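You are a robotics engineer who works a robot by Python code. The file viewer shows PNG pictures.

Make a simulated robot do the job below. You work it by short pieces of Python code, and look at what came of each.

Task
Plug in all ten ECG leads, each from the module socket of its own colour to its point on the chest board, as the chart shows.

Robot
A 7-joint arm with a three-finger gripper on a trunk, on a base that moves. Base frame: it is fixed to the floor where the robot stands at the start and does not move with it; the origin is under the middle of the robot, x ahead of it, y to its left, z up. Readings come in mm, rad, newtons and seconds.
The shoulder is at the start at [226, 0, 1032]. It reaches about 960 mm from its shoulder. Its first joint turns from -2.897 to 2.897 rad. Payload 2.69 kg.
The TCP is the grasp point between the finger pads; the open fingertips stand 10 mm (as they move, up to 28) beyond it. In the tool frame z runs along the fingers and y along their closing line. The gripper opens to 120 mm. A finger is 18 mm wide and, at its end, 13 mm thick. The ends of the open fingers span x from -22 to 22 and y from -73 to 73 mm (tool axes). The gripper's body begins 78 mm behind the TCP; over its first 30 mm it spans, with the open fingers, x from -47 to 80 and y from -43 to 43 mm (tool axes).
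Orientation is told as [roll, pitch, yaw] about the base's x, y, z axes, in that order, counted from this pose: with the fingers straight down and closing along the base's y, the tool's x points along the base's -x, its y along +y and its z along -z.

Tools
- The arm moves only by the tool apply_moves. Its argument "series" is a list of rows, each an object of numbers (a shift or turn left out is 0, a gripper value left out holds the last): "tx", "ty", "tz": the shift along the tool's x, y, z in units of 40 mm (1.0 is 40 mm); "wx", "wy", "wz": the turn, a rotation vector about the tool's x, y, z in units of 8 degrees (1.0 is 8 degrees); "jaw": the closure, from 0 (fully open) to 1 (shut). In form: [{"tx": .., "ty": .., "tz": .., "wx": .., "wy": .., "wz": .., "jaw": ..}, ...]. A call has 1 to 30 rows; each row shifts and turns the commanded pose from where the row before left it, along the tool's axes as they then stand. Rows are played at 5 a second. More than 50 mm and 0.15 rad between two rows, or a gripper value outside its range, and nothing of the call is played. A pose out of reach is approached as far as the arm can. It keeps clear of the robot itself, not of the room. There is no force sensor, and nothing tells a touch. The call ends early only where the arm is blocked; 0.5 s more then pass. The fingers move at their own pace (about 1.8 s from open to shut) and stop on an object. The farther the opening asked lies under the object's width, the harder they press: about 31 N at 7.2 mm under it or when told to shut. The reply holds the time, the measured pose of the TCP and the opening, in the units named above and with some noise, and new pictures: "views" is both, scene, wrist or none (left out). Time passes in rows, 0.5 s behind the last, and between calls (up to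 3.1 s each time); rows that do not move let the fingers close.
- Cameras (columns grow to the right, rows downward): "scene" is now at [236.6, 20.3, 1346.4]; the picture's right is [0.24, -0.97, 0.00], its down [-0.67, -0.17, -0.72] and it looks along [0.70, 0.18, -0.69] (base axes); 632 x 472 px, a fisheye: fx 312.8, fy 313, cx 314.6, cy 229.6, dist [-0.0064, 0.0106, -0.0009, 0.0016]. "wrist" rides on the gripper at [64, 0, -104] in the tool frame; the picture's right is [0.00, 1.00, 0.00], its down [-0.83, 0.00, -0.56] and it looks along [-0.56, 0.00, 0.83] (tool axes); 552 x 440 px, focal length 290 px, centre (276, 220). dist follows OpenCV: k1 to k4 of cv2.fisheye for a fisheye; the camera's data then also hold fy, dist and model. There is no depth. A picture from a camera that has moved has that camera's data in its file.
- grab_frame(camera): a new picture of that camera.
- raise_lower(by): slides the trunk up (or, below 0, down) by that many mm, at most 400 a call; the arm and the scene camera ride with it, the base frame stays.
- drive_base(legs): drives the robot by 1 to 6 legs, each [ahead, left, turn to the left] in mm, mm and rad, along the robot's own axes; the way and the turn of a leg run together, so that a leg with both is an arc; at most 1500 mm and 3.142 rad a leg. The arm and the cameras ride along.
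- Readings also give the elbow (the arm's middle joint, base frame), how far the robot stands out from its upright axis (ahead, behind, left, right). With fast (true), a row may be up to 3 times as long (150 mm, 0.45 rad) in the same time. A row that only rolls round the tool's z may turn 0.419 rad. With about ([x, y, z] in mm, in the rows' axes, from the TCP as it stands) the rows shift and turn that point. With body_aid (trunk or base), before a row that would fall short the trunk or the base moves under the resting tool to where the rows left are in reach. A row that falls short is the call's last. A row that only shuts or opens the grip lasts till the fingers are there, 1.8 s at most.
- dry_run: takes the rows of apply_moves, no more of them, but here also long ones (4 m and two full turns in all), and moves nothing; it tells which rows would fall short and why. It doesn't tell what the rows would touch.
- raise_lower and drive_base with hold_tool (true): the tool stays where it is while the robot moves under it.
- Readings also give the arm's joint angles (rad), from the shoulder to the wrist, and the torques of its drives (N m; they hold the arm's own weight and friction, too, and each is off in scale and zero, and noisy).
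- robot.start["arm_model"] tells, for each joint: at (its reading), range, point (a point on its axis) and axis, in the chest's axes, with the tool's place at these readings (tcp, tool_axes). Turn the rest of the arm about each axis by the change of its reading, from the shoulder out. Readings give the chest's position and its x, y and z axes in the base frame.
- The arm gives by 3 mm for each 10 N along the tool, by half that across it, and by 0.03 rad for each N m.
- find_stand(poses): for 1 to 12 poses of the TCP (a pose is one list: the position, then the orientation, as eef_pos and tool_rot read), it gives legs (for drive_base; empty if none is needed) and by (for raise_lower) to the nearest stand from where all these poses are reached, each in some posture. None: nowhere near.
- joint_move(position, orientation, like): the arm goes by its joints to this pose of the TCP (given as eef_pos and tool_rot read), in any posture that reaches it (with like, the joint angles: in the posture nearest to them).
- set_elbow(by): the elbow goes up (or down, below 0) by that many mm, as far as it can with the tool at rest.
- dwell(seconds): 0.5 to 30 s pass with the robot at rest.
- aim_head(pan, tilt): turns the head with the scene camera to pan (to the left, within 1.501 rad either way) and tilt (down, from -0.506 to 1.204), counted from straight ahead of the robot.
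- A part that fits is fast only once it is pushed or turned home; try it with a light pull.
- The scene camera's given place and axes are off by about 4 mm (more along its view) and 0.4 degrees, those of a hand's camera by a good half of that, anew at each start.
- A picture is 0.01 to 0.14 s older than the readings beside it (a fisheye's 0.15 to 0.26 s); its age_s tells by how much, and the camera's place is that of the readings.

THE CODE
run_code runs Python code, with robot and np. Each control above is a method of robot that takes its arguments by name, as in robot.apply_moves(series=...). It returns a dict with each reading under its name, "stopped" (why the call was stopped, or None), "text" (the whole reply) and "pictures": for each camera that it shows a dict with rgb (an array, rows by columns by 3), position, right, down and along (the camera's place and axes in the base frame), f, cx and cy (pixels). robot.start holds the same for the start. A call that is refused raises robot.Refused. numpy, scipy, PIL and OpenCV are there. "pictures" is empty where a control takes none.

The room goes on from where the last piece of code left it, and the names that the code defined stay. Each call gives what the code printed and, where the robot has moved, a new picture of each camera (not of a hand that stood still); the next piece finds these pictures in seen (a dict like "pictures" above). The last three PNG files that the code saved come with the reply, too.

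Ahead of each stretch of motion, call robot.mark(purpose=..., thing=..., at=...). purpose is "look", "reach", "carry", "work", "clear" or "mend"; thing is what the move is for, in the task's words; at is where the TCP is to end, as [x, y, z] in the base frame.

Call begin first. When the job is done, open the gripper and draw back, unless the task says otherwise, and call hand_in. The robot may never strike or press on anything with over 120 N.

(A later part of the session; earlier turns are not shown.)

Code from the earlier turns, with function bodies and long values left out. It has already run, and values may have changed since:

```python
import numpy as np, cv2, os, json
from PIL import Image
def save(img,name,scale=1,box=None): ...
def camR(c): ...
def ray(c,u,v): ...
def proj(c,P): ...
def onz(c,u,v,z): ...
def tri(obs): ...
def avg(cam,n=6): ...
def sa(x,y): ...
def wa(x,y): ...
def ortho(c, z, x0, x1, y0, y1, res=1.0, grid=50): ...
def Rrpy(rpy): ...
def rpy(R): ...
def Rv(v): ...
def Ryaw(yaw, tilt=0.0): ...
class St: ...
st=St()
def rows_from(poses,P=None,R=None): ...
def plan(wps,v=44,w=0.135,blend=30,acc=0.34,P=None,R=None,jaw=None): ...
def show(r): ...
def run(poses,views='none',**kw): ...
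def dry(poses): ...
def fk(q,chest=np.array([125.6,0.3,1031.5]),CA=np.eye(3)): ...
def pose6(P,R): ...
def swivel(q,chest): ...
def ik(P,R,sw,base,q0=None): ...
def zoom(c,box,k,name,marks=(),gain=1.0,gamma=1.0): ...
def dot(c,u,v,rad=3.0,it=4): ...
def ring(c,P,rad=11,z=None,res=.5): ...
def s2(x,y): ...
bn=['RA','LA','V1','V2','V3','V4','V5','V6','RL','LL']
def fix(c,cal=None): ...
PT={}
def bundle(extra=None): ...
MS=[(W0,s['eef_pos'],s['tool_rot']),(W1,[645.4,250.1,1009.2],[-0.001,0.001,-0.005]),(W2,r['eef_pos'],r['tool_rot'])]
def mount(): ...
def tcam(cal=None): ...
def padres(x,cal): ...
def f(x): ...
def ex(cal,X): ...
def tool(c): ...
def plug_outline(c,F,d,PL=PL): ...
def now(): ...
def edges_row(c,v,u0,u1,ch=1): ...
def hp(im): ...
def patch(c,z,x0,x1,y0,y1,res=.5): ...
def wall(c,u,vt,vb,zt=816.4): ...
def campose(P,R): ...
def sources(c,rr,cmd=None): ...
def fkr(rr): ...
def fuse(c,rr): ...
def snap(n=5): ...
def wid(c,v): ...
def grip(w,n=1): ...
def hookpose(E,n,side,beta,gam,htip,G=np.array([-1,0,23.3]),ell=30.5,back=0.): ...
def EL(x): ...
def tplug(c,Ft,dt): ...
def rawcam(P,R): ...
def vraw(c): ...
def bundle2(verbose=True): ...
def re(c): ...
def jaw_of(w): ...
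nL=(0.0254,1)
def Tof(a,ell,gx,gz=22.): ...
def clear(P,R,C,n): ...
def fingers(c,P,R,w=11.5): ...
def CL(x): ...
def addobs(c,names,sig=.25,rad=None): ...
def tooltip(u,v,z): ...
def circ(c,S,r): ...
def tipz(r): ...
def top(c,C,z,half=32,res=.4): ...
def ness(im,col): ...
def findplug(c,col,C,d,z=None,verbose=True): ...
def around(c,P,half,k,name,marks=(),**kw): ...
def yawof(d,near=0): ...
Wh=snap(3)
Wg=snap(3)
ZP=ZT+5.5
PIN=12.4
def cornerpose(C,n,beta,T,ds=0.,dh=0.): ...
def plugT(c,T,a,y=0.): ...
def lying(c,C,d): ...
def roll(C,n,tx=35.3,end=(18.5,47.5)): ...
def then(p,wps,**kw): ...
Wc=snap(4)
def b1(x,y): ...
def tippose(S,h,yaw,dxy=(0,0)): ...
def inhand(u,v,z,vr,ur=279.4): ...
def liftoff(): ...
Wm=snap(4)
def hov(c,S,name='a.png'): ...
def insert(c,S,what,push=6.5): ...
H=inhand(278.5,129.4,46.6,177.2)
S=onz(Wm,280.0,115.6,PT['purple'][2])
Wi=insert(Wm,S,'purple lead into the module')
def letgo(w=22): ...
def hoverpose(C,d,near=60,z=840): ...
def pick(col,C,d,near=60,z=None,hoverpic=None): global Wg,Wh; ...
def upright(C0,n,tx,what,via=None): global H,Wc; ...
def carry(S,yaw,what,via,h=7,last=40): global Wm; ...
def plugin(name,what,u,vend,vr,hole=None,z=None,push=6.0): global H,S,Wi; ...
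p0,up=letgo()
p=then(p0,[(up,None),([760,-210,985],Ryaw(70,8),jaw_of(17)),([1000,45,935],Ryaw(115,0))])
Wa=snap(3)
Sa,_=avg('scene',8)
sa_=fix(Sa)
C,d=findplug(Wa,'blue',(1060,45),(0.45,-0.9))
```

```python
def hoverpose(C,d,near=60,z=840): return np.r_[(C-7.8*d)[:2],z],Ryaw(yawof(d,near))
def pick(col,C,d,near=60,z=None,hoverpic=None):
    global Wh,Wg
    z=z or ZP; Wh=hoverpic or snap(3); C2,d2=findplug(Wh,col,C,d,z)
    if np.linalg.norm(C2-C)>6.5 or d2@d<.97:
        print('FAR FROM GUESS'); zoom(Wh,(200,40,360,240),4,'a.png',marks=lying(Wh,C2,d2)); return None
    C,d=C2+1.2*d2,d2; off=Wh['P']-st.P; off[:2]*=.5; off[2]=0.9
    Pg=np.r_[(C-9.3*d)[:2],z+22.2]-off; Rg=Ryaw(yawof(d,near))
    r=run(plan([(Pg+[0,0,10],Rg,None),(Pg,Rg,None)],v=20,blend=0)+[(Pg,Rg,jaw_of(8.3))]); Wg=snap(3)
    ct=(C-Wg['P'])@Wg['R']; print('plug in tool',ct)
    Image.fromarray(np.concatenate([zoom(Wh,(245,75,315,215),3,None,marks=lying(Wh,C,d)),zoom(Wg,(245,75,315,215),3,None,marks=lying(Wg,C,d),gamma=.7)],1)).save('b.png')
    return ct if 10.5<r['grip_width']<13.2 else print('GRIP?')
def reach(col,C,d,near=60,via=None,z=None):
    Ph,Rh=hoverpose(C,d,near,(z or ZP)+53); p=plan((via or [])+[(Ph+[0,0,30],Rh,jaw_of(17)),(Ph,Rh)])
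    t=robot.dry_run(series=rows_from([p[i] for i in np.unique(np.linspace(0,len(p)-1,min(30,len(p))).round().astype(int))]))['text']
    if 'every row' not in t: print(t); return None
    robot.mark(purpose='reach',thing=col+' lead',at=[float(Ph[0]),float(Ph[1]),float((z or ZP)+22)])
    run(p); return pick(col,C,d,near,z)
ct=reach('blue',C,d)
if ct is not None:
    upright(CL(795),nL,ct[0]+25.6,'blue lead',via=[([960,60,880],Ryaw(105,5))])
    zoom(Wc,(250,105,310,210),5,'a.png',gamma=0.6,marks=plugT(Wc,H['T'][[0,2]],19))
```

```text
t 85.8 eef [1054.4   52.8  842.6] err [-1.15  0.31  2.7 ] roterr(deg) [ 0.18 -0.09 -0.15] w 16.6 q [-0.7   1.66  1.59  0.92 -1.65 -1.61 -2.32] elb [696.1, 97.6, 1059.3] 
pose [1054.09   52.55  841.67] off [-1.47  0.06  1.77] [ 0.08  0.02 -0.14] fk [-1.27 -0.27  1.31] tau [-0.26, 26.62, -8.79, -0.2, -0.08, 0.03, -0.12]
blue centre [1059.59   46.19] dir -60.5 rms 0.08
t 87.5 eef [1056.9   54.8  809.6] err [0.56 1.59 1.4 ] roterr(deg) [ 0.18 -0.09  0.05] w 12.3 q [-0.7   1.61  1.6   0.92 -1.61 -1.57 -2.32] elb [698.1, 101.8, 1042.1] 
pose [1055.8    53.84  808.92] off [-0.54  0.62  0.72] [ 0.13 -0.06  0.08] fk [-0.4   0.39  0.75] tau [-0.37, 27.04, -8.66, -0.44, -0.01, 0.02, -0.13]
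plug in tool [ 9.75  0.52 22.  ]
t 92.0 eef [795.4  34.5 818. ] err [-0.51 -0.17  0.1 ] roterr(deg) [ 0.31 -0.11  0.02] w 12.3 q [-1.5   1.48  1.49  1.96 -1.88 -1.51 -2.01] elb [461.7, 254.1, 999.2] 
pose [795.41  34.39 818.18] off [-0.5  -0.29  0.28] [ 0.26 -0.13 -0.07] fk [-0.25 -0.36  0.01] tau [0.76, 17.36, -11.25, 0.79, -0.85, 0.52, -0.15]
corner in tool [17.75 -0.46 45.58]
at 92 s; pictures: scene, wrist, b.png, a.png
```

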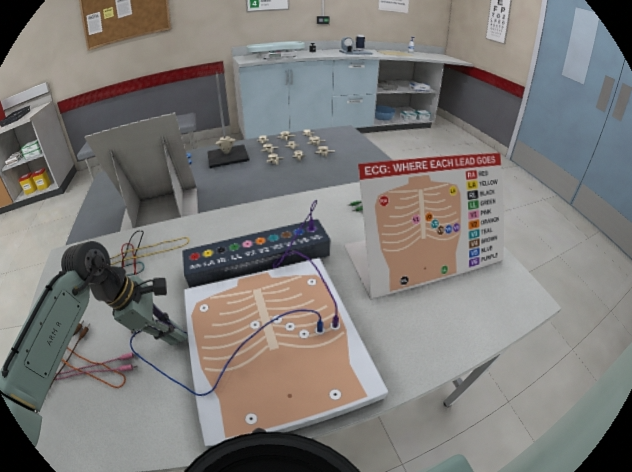

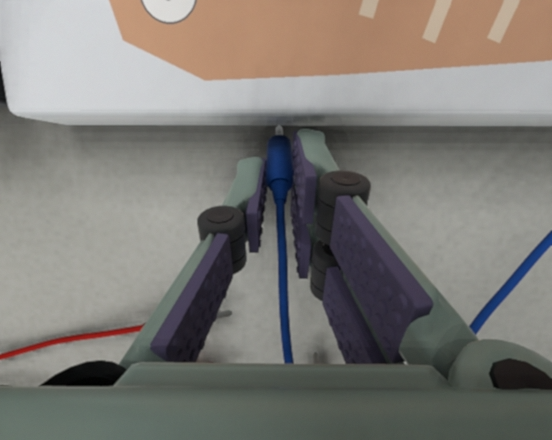

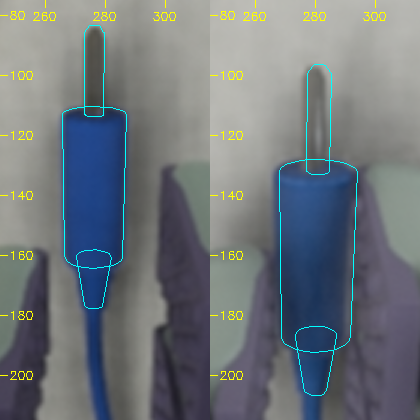

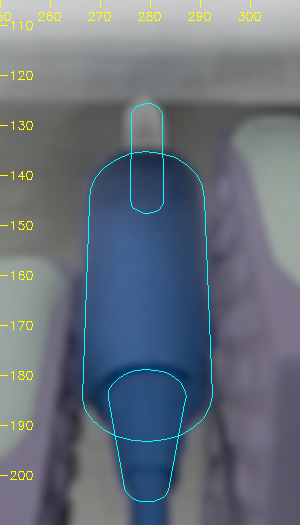

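```python
carry(PT['blue']+[0,24,0],88,'blue lead',[([800,35,905],Ryaw(88,-12)),([930,-190,975],Ryaw(88,12))],h=8,last=35)
zoom(Wm,(170,0,400,230),4,'a.png',gamma=.75,marks=[proj(Wm,PT['blue'])])
```

```text
t 95.4 eef [ 970.7 -284.3  900.8] err [-1.28 -2.5   0.37] roterr(deg) [-0.1  -0.27 -0.26] w 12.3 q [-0.18  1.88  1.74  1.22 -1.72 -1.79 -2.52] elb [743.4, -72.2, 1128.9] 
pose [ 970.16 -283.77  900.93] off [-1.82 -1.98  0.49] [-0.11 -0.26 -0.2 ] fk [-2.04 -2.17  0.48] tau [0.33, 23.8, -9.45, -2.81, 0.24, -0.46, -0.04]
socket px [275.92 120.91]
at 95 s; pictures: scene, wrist, a.png
```

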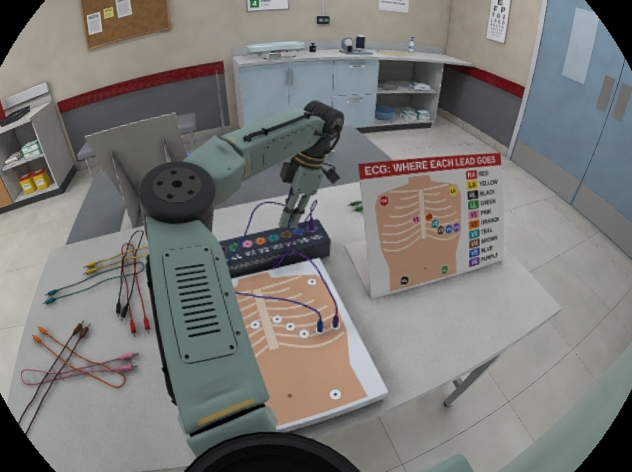

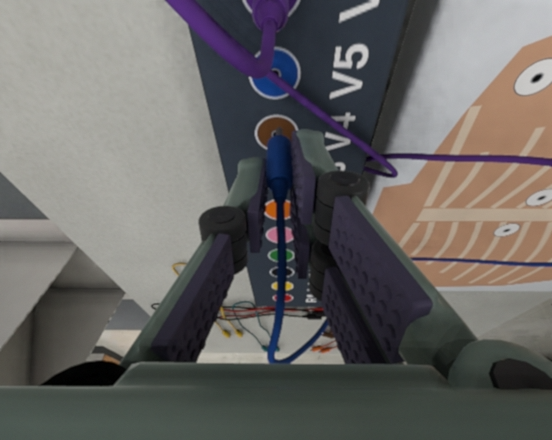

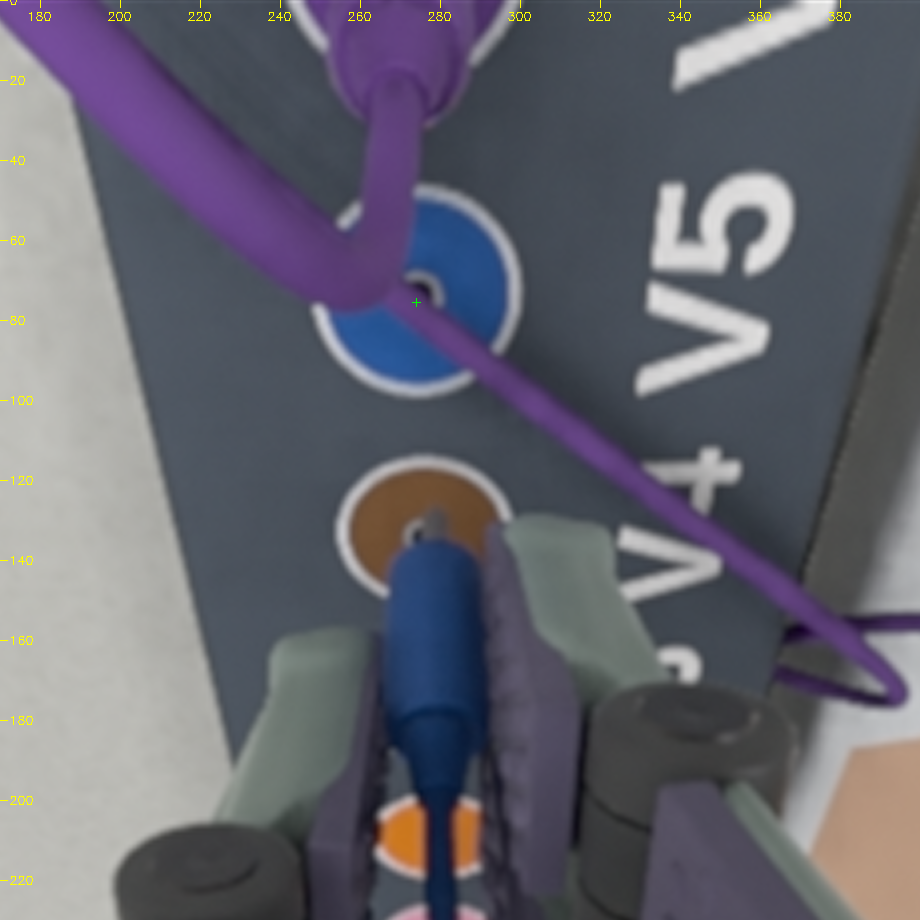

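```python
H=inhand(278.9,129.6,45.8,178.0); print(H)
off=np.array([-1,-1,.6]); B=PT['blue']
w=[tippose(B+[2,16,0],2.3,88),tippose(B+[0,0,0],2.3,88),tippose(B+[-10,-11,0],2.3,88),tippose(B+[-3,-3,0],5,88),tippose(B,7,88)]
robot.mark(purpose='work',thing='purple cable off the blue socket',at=[float(v) for v in w[-1][0]])
r=run(plan([(P_-off,R_) for P_,R_ in w],v=8,blend=0,acc=.5)); Wm=snap(4)
zoom(Wm,(190,30,380,210),5,'a.png',gamma=.75,marks=[proj(Wm,PT['blue'])])
```

```text
{'T': array([16.62, -0.21, 45.8 ]), 'a': np.float64(18.7)}
t 97.5 eef [ 973.6 -304.7  897.9] err [ 0.53  0.22 -1.03] roterr(deg) [ 0.2  -0.17 -0.16] w 12.3 q [-0.12  1.86  1.76  1.15 -1.72 -1.8  -2.51] elb [748.2, -100.4, 1125.2] 
pose [ 973.45 -304.38  898.75] off [ 0.38  0.55 -0.18] [ 0.23 -0.15 -0.13] fk [0.81 0.54 0.31] tau [-0.89, 25.48, -9.04, -2.25, 0.33, -0.54, -0.13]
at 98 s; pictures: scene, wrist, a.png
```

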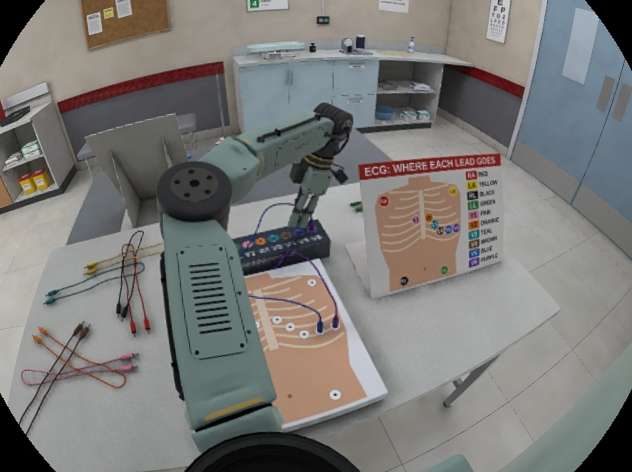

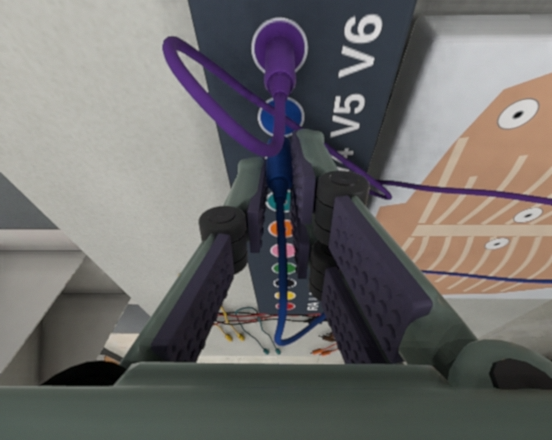

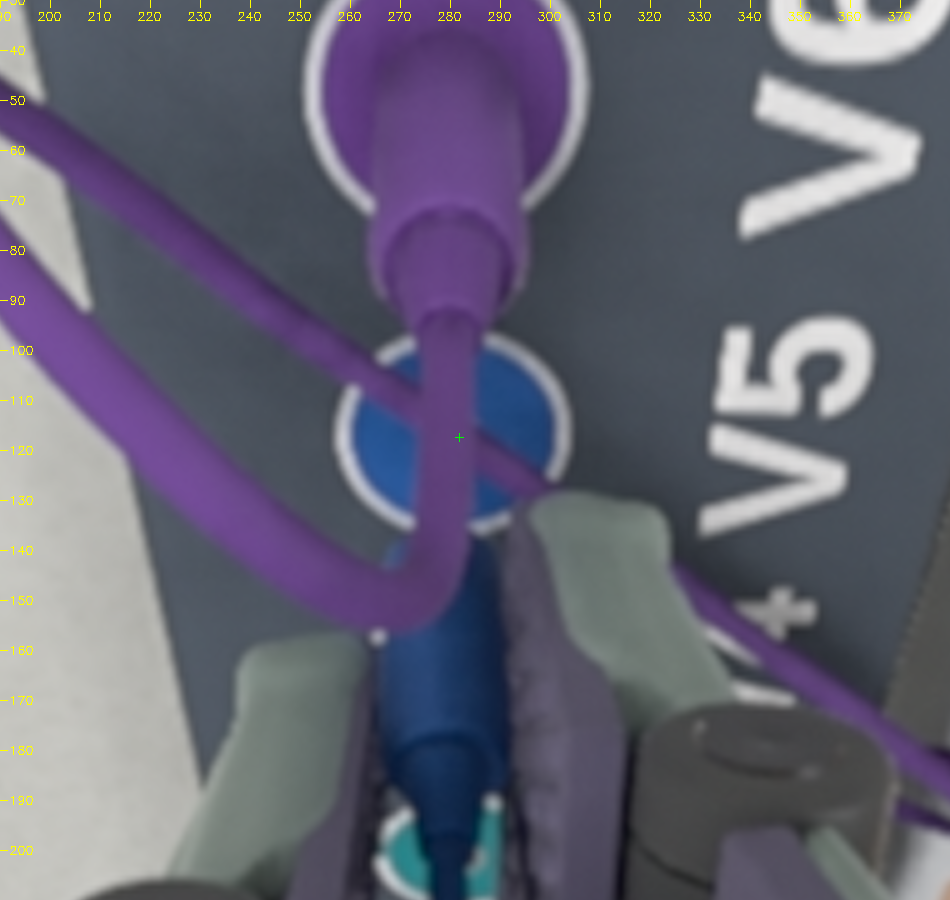

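```python
def frompic(i):
    c,P,o=MS[i]; rr=[l[2] for l in st.log if l[2]['eef_pos']==P and l[2]['tool_rot']==o][-1]
    Pp,Rp=fuse(c,rr); d=campose(Pp,Rp); d.update(rgb=c['rgb'],P=Pp,R=Rp); return d
for i,m in enumerate(MS): 
    if m[1][0]>960 and m[1][1]<-200: print(i,m[1])
idx=[i for i,m in enumerate(MS) if m[1][0]>960 and m[1][1]<-200]
V=[frompic(i) for i in idx]
ims=[]
for c in V[1:]:
    o_=ortho(c,842.2,920,1020,-355,-255,0.25,grid=10); ims.append(o_)
Image.fromarray(np.concatenate(ims,1)).save('a.png')
print([c['position'] for c in V])
```

```text
25 [972.3, -340.1, 901.9]
26 [971.0, -340.6, 880.2]
37 [970.7, -284.3, 900.8]
38 [973.6, -304.7, 897.9]
[array([ 885.05, -318.  ,  976.31]), array([ 884.2 , -316.75,  954.92]), array([ 967.14, -373.63,  976.97]), array([ 970.71, -394.28,  974.75])]
at 98 s; pictures: a.png
```

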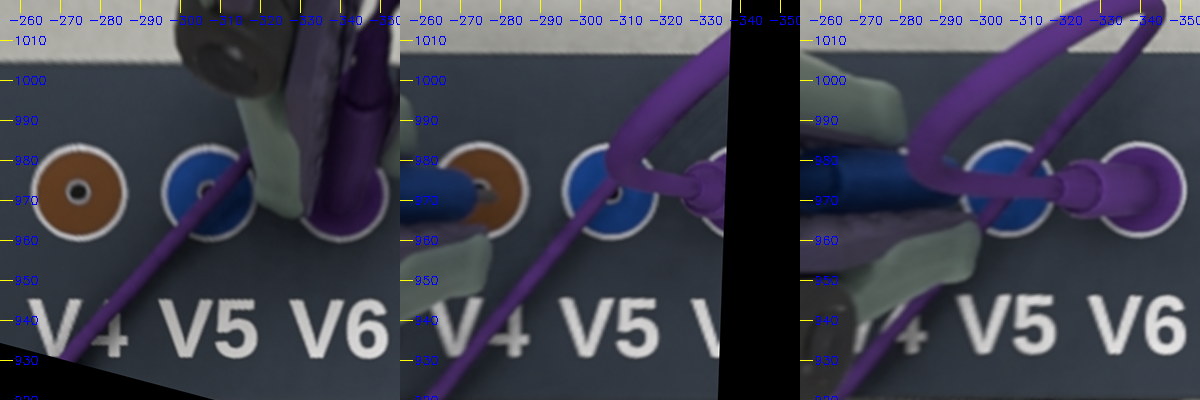

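```python
off=np.array([0,0,.6])
w=[tippose(B+[-3,12,0],4,88),tippose(B+[-3,12,0],-0.9,88),tippose(B+[-17,-13,0],-0.9,88),tippose(B+[-12,-6,0],5,88),tippose(B,7,88)]
robot.mark(purpose='mend',thing='purple cable off the blue socket',at=[float(v) for v in w[-1][0]])
pp=plan([(P_-off,R_) for P_,R_ in w[:2]],v=7,blend=0,acc=.6); pp=then(pp,[(w[2][0]-off,None)],v=7,acc=.6); pp=then(pp,[(P_-off,R_) for P_,R_ in w[3:]],v=8,blend=0,acc=.6)
r=run(pp); Wm=snap(4)
zoom(Wm,(190,30,380,210),5,'a.png',gamma=.75,marks=[proj(Wm,PT['blue'])])
```

```text
t 100.5 eef [ 972.2 -306.3  899.1] err [ 0.13 -0.38  0.17] roterr(deg) [ 0.2  -0.17 -0.16] w 12.3 q [-0.12  1.87  1.76  1.15 -1.73 -1.8  -2.52] elb [746.4, -99.8, 1124.0] 
pose [ 971.21 -306.81  898.86] off [-0.85 -0.88 -0.06] [ 0.17 -0.14 -0.13] fk [-0.77 -1.41 -0.34] tau [-0.71, 24.64, -8.76, -2.76, 0.41, -0.33, -0.14]
at 100 s; pictures: scene, wrist, a.png
```

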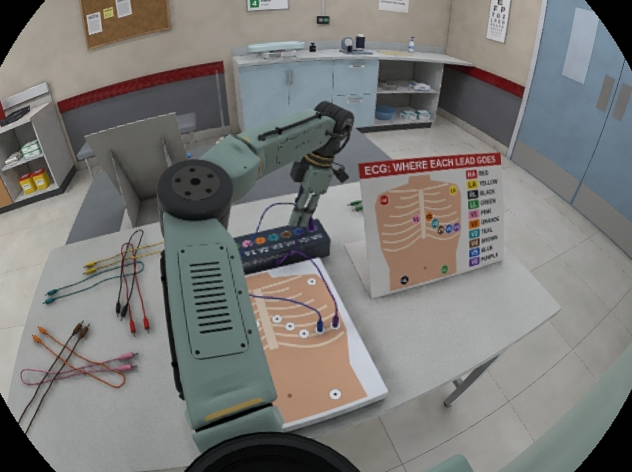

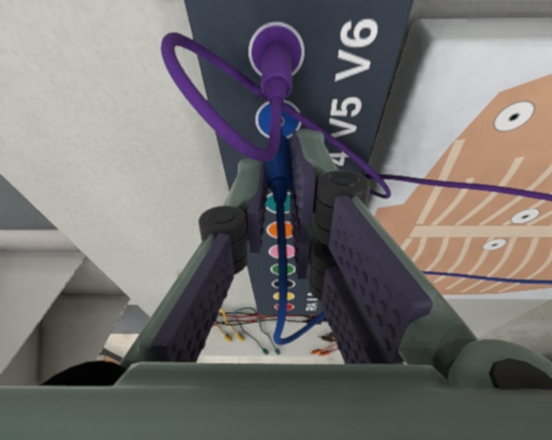

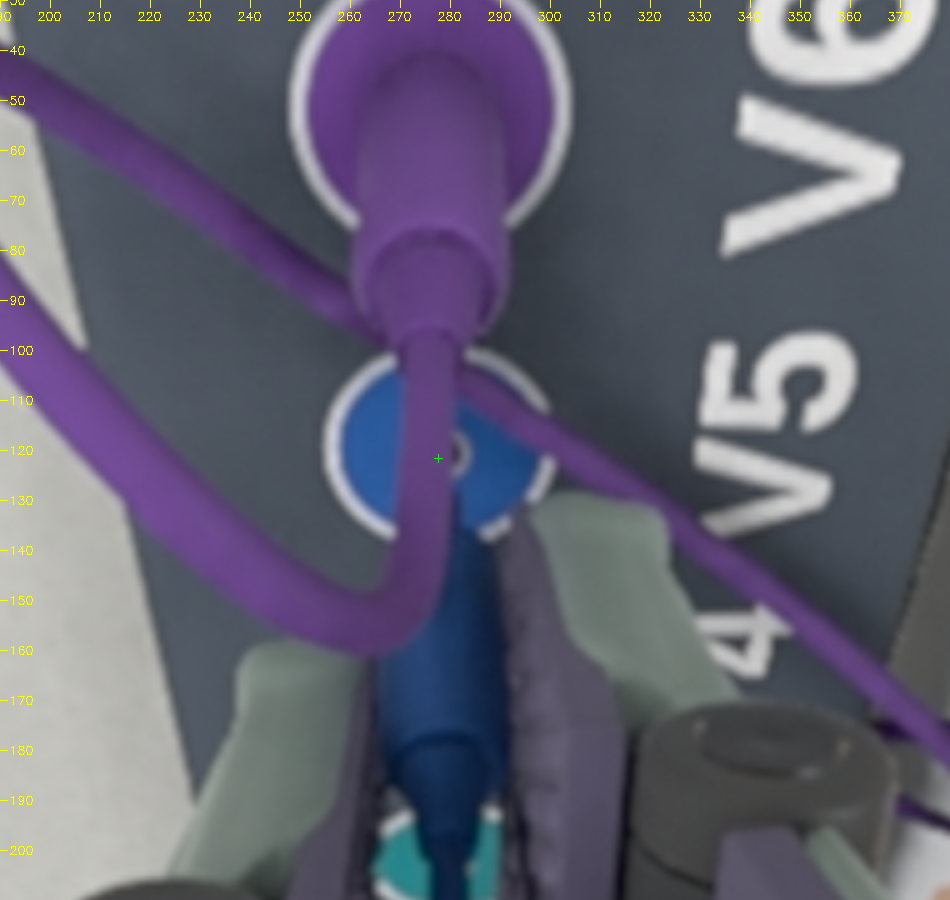

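```python
plugin('blue','blue lead into the module',278.9,126.5,178.0,hole=(278.2,120.6),z=45.8);
```

```text
{'T': array([16.62, -0.21, 45.8 ]), 'a': np.float64(18.7)}
S [ 971.9  -307.58  842.21] [-0.34 -0.59  0.  ]
tip err [-0.4  -0.15  7.94]
t 101.6 eef [ 972.3 -307.4  886. ] err [-0.16 -1.63  0.51] roterr(deg) [ 0.09  0.05 -0.09] w 12.3 q [-0.12  1.85  1.76  1.15 -1.71 -1.78 -2.52] elb [749.0, -97.8, 1119.0] 
  first push: tip [ 0.04  0.21 -5.16]
t 102.5 eef [ 972.7 -307.6  879.6] err [ 0.24 -1.83  7.01] roterr(deg) [ 0.09 -0.17 -0.28] w 12.3 q [-0.12  1.84  1.76  1.16 -1.7  -1.78 -2.52] elb [747.3, -98.4, 1113.4] 
  pressed: tip [  0.29   1.54 -10.83] force ~ 22.2
t 103.5 eef [ 972.9 -307.6  879.6] err [ 0.44 -1.83 -1.22] roterr(deg) [-0.07  0.17 -0.23] w 12.3 q [-0.12  1.84  1.76  1.16 -1.71 -1.78 -2.52] elb [751.0, -96.7, 1113.0] 
  pulled: tip [ -0.42  -0.4  -11.48]
pose [ 971.82 -307.27  879.52] off [-0.64 -1.49 -1.3 ] [-0.05  0.2  -0.24] fk [-0.89 -1.65 -1.65] tau [-1.64, 27.54, -9.37, -4.14, 1.45, -0.53, -0.14]
at 103 s; pictures: scene, wrist, a.png
```

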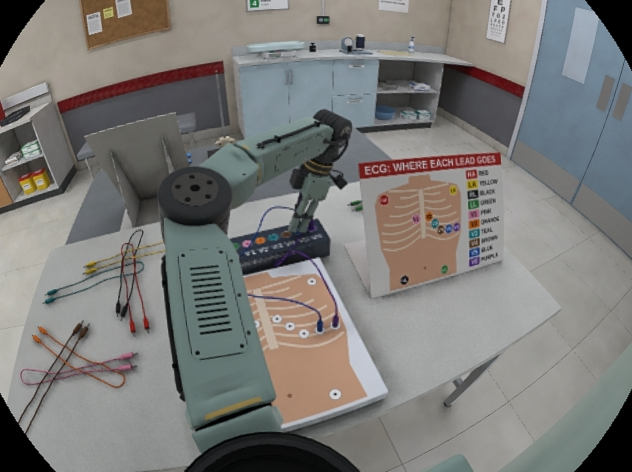

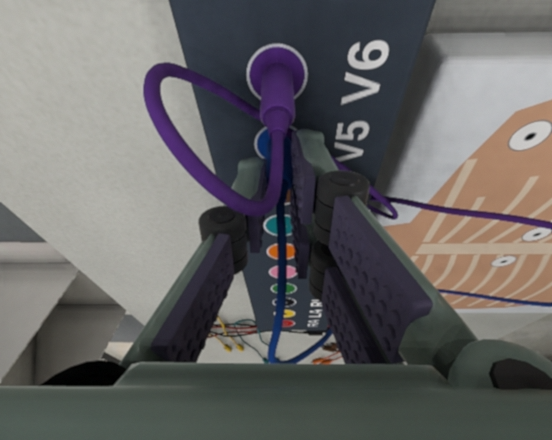

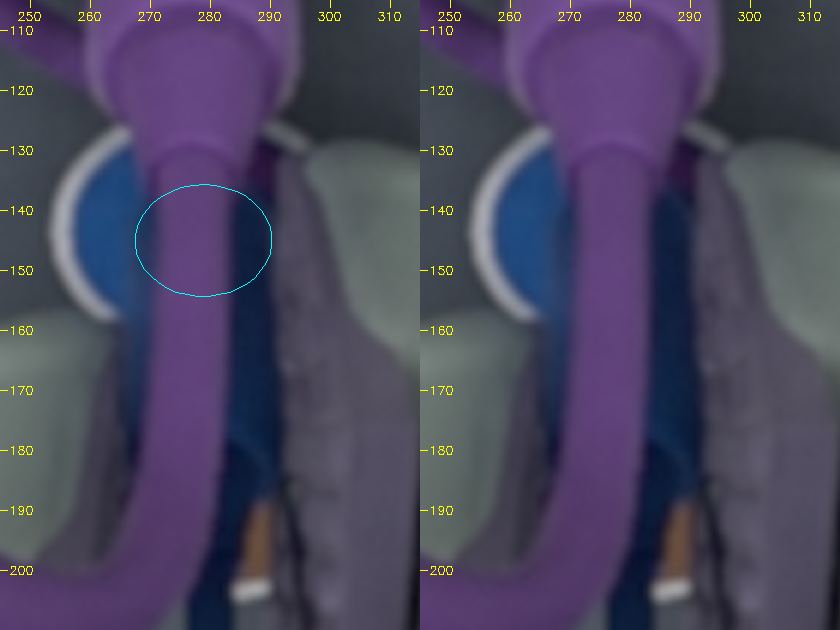

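```python
robot.mark(purpose='clear',thing='blue lead',at=[970,-330,940])
p0,up=letgo(); up=p0[0][0]+st.R@np.array([0,0,-75.])
p=then(p0,[(up,None),([940,-200,1000],Ryaw(95,10),jaw_of(17)),([855,265,925],Ryaw(135,0))])
dry(p); robot.mark(purpose='reach',thing='brown lead',at=[855,265,925]); r=run(p); Wa=snap(3); Sa,_=avg('scene',6)
zoom(Sa,(170,180,370,380),4.5,'b.png')
C,d=findplug(Wa,'brown',(862,278),(0.83,-0.55)); C2,d2=findplug(Wa,'brown',(876,303),(0.83,-0.55))
around(Wa,C,60,5,'a.png',lying(Wa,C,d)+lying(Wa,C2,d2));
```

```text
every row is in reach
t 107.6 eef [853.2 264.1 925.4] err [-1.8 -0.9  0.4] roterr(deg) [-0.12 -0.36  0.16] w 16.6 q [-1.4   1.82  1.52  1.38 -1.81 -1.66 -2.37] elb [495.9, 232.6, 1118.7] 
pose [854.18 263.84 925.41] off [-0.82 -1.16  0.41] [-0.11 -0.33  0.14] fk [ 0.27 -1.39  0.24] tau [-0.15, 21.81, -9.84, -1.57, 0.04, 0.12, -0.13]
brown centre [864.63 279.78] dir -31.9 rms 0.05
brown centre [879.35 301.88] dir -34.4 rms 0.06
at 108 s; pictures: scene, wrist, b.png, a.png
```

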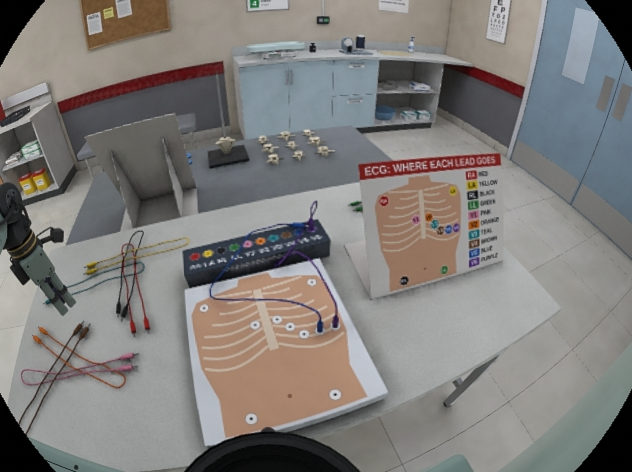

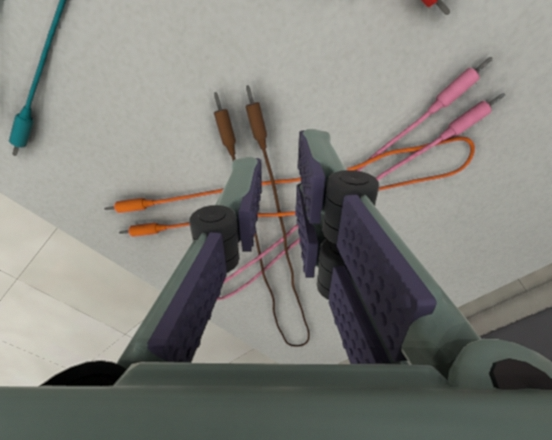

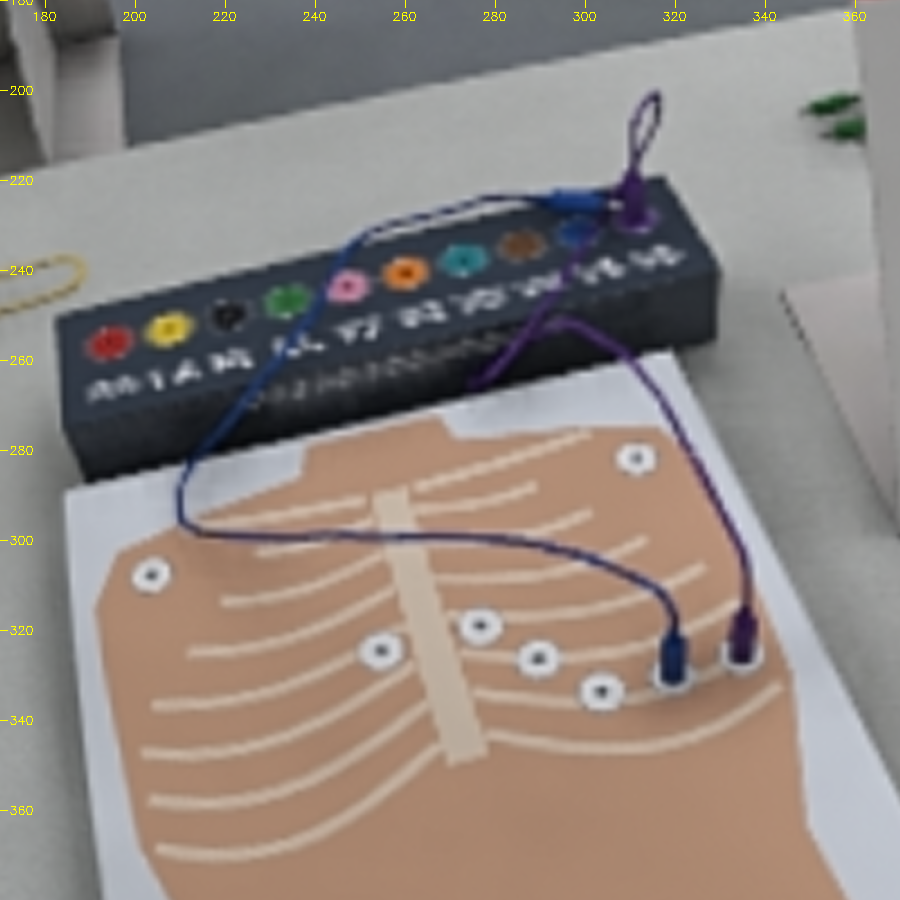

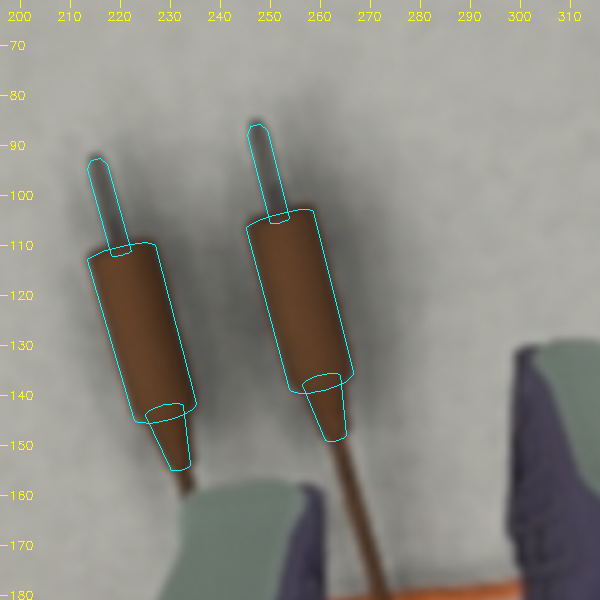

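```python
def letgo(w=22,dx=8):
    Pn=st.P+[0,0,-1.3]; p0=[(Pn,st.R,1.0),(Pn,st.R,jaw_of(w))]
    r=run(p0)
    if r['grip_width']<w-4: run([p0[1]]*2)
    return Pn+st.R@np.array([dx,0,-65.])
def standing(c,S): return plug_outline(c,S,[0,0,-1.])[::2]
Wi_=Wi; Sp=onz(Wi,277.0,73.5,PT['purple'][2])
zoom(Wi,(235,35,320,145),6,'c.png',marks=standing(Wi,Sp)+[circ(Wi,Sp,12.3)],gamma=.8)
ct=reach('brown',C,d,near=100)
if ct is not None:
    upright(CL(770),nL,ct[0]+25.6,'brown lead',via=[([830,200,875],Ryaw(125,5))])
    zoom(Wc,(250,105,310,210),5,'a.png',gamma=0.6,marks=plugT(Wc,H['T'][[0,2]],19))
```

```text
t 109.2 eef [858.9 283.3 841.2] err [ 0.89 -0.6   1.3 ] roterr(deg) [-0.02 -0.26 -0.23] w 16.6 q [-1.39  1.72  1.62  1.37 -1.73 -1.55 -2.56] elb [498.2, 242.4, 1075.4] 
pose [857.8  283.9  841.17] off [-0.21 -0.    1.27] [-0.11 -0.24 -0.17] fk [-0.4   0.65  1.26] tau [-0.54, 23.74, -10.89, -1.09, -0.03, 0.1, -0.11]
brown centre [863.91 280.58] dir -31.8 rms 0.08
t 110.9 eef [858.3 284.4 809.3] err [ 1.17 -0.45  1.1 ] roterr(deg) [-0.09 -0.15  0.14] w 12.0 q [-1.39  1.69  1.67  1.38 -1.71 -1.5  -2.57] elb [497.0, 242.4, 1064.9] 
pose [857.15 284.44 808.37] off [ 0.01 -0.41  0.17] [-0.11 -0.22  0.23] fk [ 0.38 -0.35 -0.48] tau [-0.27, 22.86, -10.4, -1.42, -0.02, 0.09, -0.15]
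plug in tool [ 8.9  -0.24 21.51]
t 115.8 eef [772.   36.  817.5] err [ 1.09  0.69 -0.4 ] roterr(deg) [ 0.3  -0.27  0.49] w 12.0 q [-1.57  1.53  1.55  2.03 -1.91 -1.44 -2.  ] elb [436.2, 255.4, 1018.0] 
pose [771.01  35.34 817.37] off [ 0.1   0.03 -0.53] [ 0.21 -0.19  0.38] fk [ 0.   -0.63 -0.79] tau [0.96, 15.86, -10.9, 1.14, -1.12, 0.72, -0.12]
corner in tool [18.33  0.44 44.98]
at 116 s; pictures: scene, wrist, c.png, b.png, a.png
```

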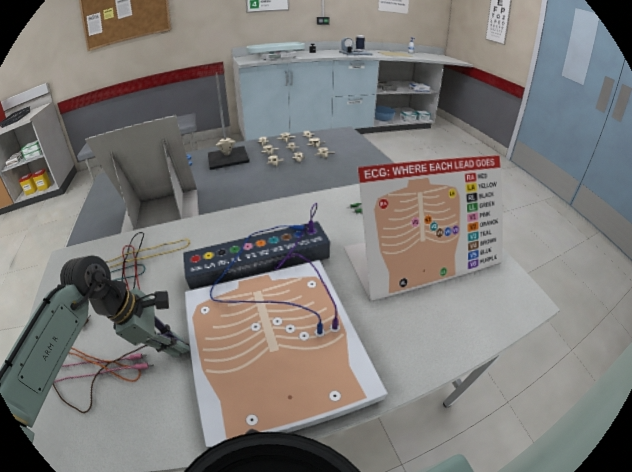

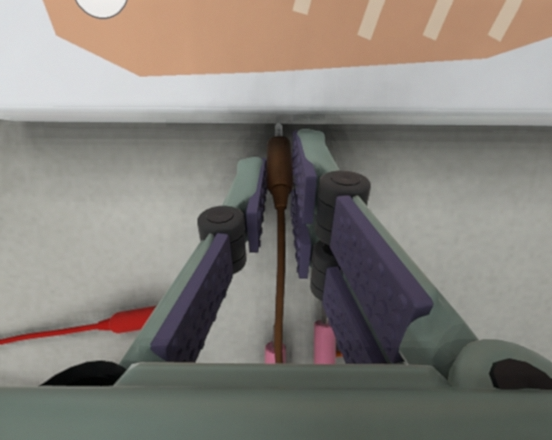

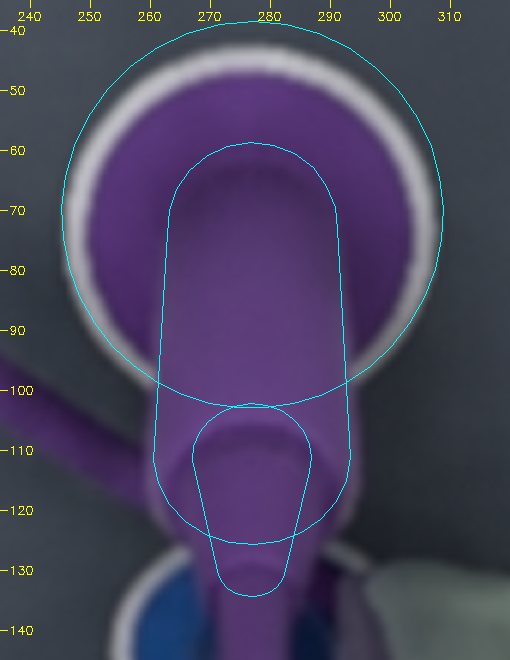

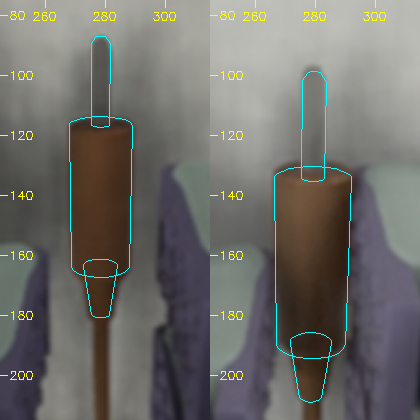

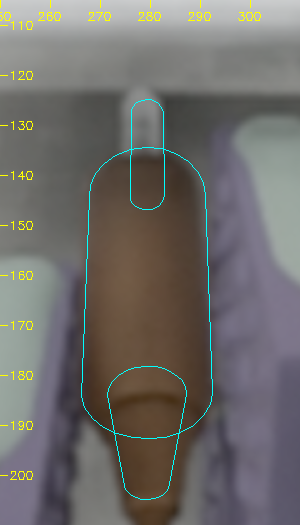

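```python
H=inhand(278.6,125.8,46.0,184.0); print(H)
carry(PT['V4'],52,'brown lead',[([770,30,905],Ryaw(85,-12)),([715,-170,955],Ryaw(58,15))]);
```

```text
{'T': array([18.46, -0.37, 46.  ]), 'a': np.float64(27.3)}
t 119.0 eef [ 705.5 -231.3  874.9] err [-0.1  -0.75  0.44] roterr(deg) [-0.07  0.05  0.14] w 12.0 q [-0.52  2.    1.56  2.4  -1.7  -1.71 -2.77] elb [700.7, 25.9, 1185.3] 
pose [ 706.05 -230.66  874.48] off [ 0.46 -0.11  0.02] [0.02 0.03 0.08] fk [ 1.13  0.05 -1.05] tau [0.03, 13.23, -8.09, -2.49, 0.45, -0.64, -0.14]
socket px [279.4  113.46]
at 119 s; pictures: scene, wrist, a.png
```

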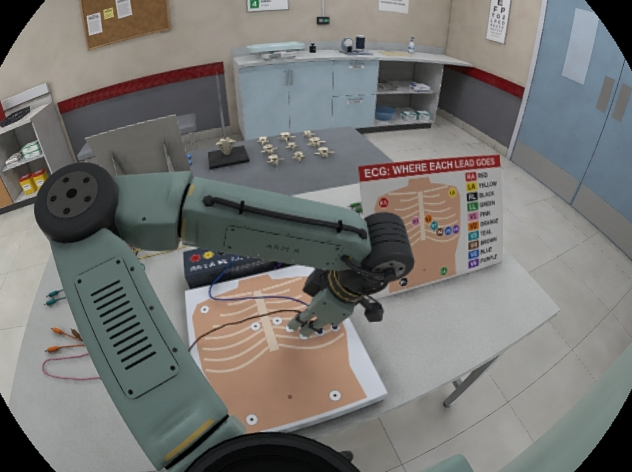

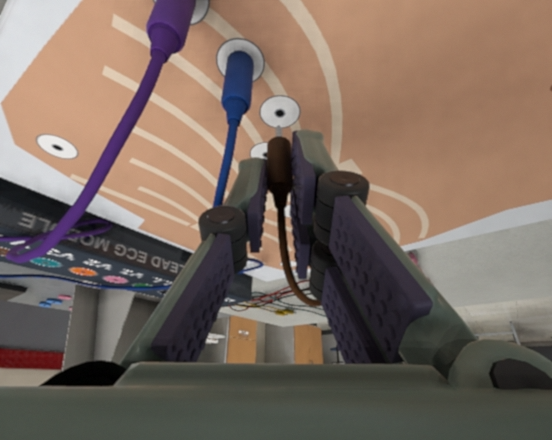

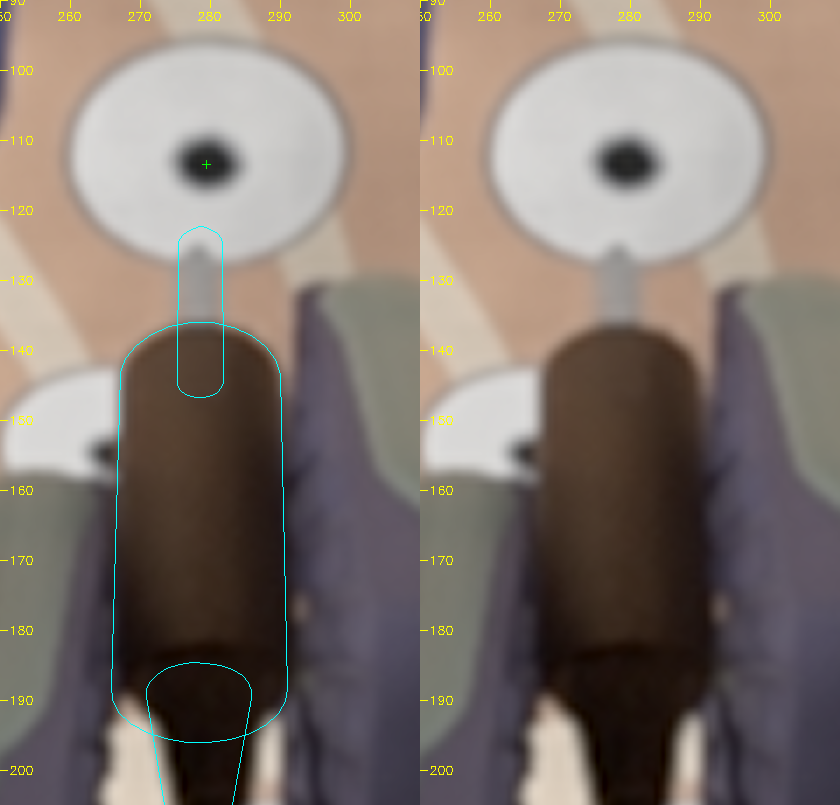

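```python
def curyaw(): y=st.R[:,1]; return np.degrees(np.arctan2(-y[0],y[1]))
def insert(c,S,what,push=6.0):
    e=c['P']+c['R']@H['T']-S; off=fkr(c['rd'])[0]-st.P; bias=c['P']-fkr(c['rd'])[0]; print('tip err',e)
    tip=lambda r:fkr(r)[0]+bias+fkr(r)[1]@H['T']-S
    Rn=Ryaw(curyaw(),H['a']); Pz=st.P-e+(st.R-Rn)@H['T']
    robot.mark(purpose='work',thing=what,at=[float(v) for v in Pz-[0,0,PIN]])
    r=run(plan([(Pz+[0,0,3.8],Rn),(Pz+[0,0,-5.5],None)],v=5,blend=0,acc=.6)); t=tip(r); print('  first push: tip',t)
    if t[2]>-0.8: print('NOT IN'); w=snap(3); hov(w,S); return None
    r=run(plan([(Pz+[0,0,-PIN-push],None)],v=5,acc=.6)); t1=tip(r); zc=fkr(r)[0][2]; print('  pressed: tip',t1,'force ~',round((zc-st.P[2]-.7)*3.3,1))
    r=run(plan([([st.P[0],st.P[1],zc+0.5],None)],v=6,acc=.6)); t2=tip(r); print('  pulled: tip',t2)
    w=snap(3); Image.fromarray(np.concatenate([zoom(w,(245,110,315,195),5,None,gamma=.7,marks=[circ(w,S,5.5)]),zoom(w,(245,110,315,195),5,None,gamma=.7)],1)).save('a.png'); return w
plugin('V4','brown lead into V4',278.4,124.8,183.0,z=46.0);
```

```text
{'T': array([17.42, -0.46, 46.  ]), 'a': np.float64(24.400000000000002)}
hole [279.61 113.32]
S [ 708.64 -227.08  816.52] [-0.14 -0.01  0.  ]
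tip err [1.21 0.59 9.1 ]
t 120.7 eef [ 705.4 -229.1  860.3] err [-0.52  0.08  0.21] roterr(deg) [ 0.12 -0.42  0.08] w 12.0 q [-0.54  1.97  1.58  2.41 -1.67 -1.67 -2.76] elb [699.1, 36.0, 1169.7] 
  first push: tip [-0.03  0.1  -5.25]
t 121.8 eef [ 704.9 -229.3  852.9] err [-1.02 -0.12  5.71] roterr(deg) [ 0.01 -0.47  0.03] w 12.0 q [-0.53  1.96  1.6   2.41 -1.65 -1.67 -2.77] elb [703.9, 39.3, 1167.8] 
  pressed: tip [  0.09   0.2  -11.13] force ~ 18.1
t 122.5 eef [ 705.1 -229.2  852.9] err [-0.82 -0.02 -0.97] roterr(deg) [-0.08 -0.2   0.16] w 12.0 q [-0.54  1.96  1.6   2.41 -1.65 -1.67 -2.77] elb [703.9, 35.5, 1164.9] 
  pulled: tip [ -0.46  -0.54 -11.56]
pose [ 706.1  -229.2   853.43] off [ 0.19 -0.02 -0.44] [-0.06 -0.29  0.06] fk [ 0.36 -0.44 -0.91] tau [0.44, 13.41, -7.98, -2.36, 0.25, -0.75, -0.14]
at 123 s; pictures: scene, wrist, a.png
```

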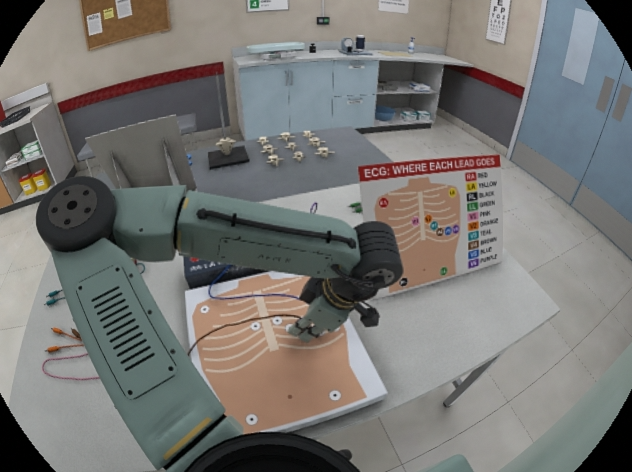

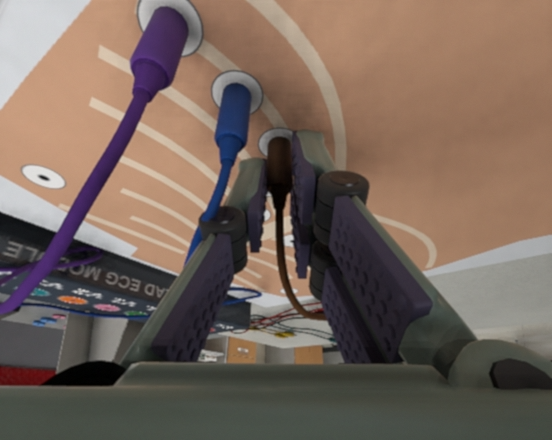

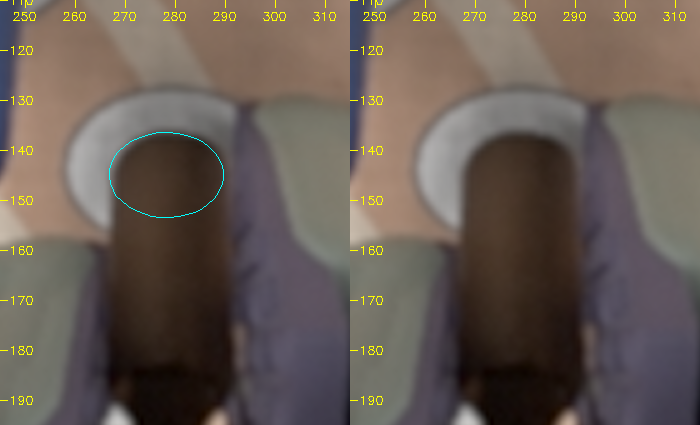

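```python
sa_=fix(Sa); ZM=PT['blue'][2]+5.5
Cg=onz(sa_,298,224.4,ZM); print(Cg,onz(sa_,306,225,ZM),onz(sa_,290,224,ZM))
robot.mark(purpose='clear',thing='brown lead',at=[690,-250,910])
up=letgo()
p=plan([(up,None),([830,-250,1000],Ryaw(62,12),jaw_of(17)),([Cg[0],Cg[1]+15,950],Ryaw(75,0))])
dry(p); robot.mark(purpose='mend',thing='blue lead',at=[float(Cg[0]),float(Cg[1]+15),950]); r=run(p); Wa=snap(3)
save(ortho(Wa,ZM,930,1040,-370,-230,0.2,grid=10),'a.png')
```

```text
[ 993.92 -311.98  847.71] [ 984.56 -330.21  847.71] [1002.59 -293.37  847.71]
t 123.2 eef [ 705.1 -230.4  851.1] err [-0.82 -1.22 -1.47] roterr(deg) [-0.   -0.39  0.05] w 20.6 q [-0.54  1.96  1.6   2.42 -1.64 -1.66 -2.77] elb [705.3, 38.3, 1165.0] 
every row is in reach
t 126.4 eef [ 993.9 -297.7  948.7] err [-0.02 -0.72 -1.3 ] roterr(deg) [ 0.24 -0.42  0.29] w 17.6 q [-0.27  1.82  1.53  1.13 -1.77 -1.72 -2.2 ] elb [741.8, -42.9, 1125.8] 
pose [ 995.13 -298.14  948.55] off [ 1.21 -1.17 -1.45] [ 0.27 -0.36  0.27] fk [ 1.87 -1.32 -1.47] tau [-0.67, 24.91, -9.39, -1.47, 0.09, 0.09, -0.16]
at 126 s; pictures: scene, wrist, a.png
```

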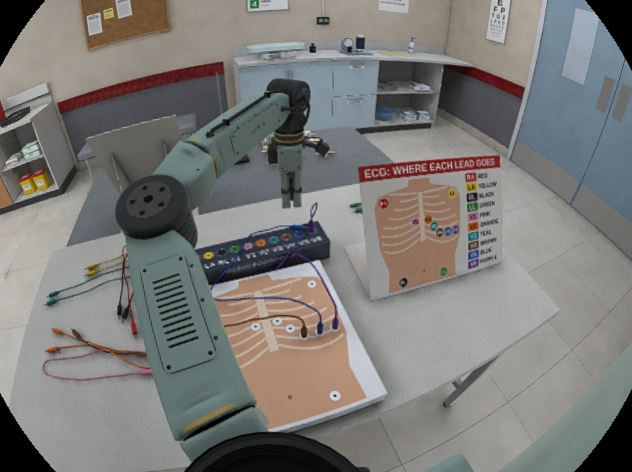

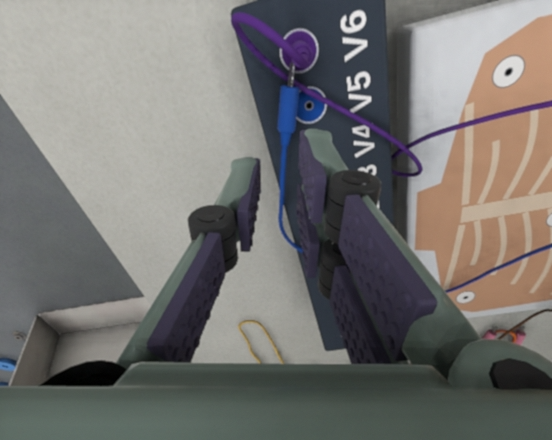

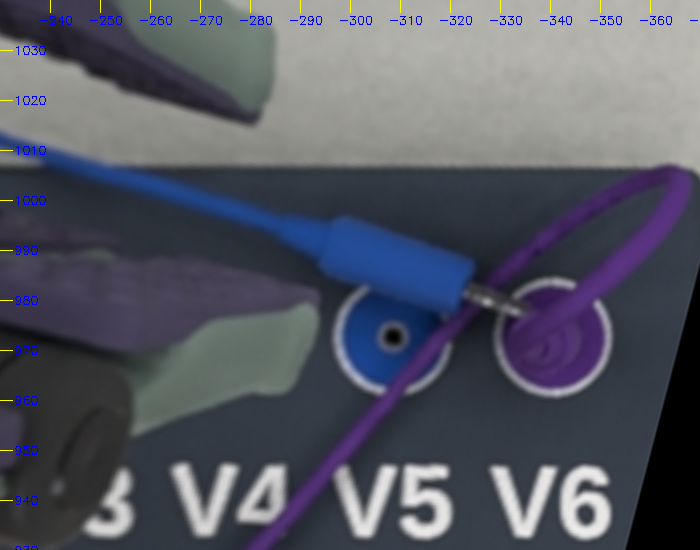

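```python
Wa1=Wa
C=np.array([987,-309,ZM+3]); d=np.array([-0.31,-0.95,0]); d/=np.linalg.norm(d)
Ph,Rh=hoverpose(C,d,60,903); r=run(plan([(Ph+[-1,1,0],Rh)],v=25)); Wh=snap(4); Sa,_=avg('scene',6); sa_=fix(Sa)
Image.fromarray(np.concatenate([zoom(Wa1,(260,45,320,165),6,None,gamma=.7),zoom(Wh,(250,65,310,185),6,None,gamma=.7)],1)).save('a.png')
zoom(sa_,(275,205,325,245),12,'b.png',gamma=.7,marks=[proj(sa_,PT[n]) for n in('brown','blue','purple')]);
```

```text
t 127.7 eef [ 989.8 -300.6  903.6] err [ 1.38 -0.02  0.6 ] roterr(deg) [ 0.17 -0.42  0.03] w 17.6 q [-0.29  1.76  1.54  1.21 -1.73 -1.66 -2.19] elb [747.0, -37.3, 1100.2] 
pose [ 989.84 -300.87  903.58] off [ 1.42 -0.29  0.58] [ 0.19 -0.37  0.01] fk [ 2.29 -0.68  0.87] tau [0.18, 23.8, -9.72, -1.14, 0.03, 0.07, -0.06]
at 128 s; pictures: scene, wrist, a.png, b.png
```

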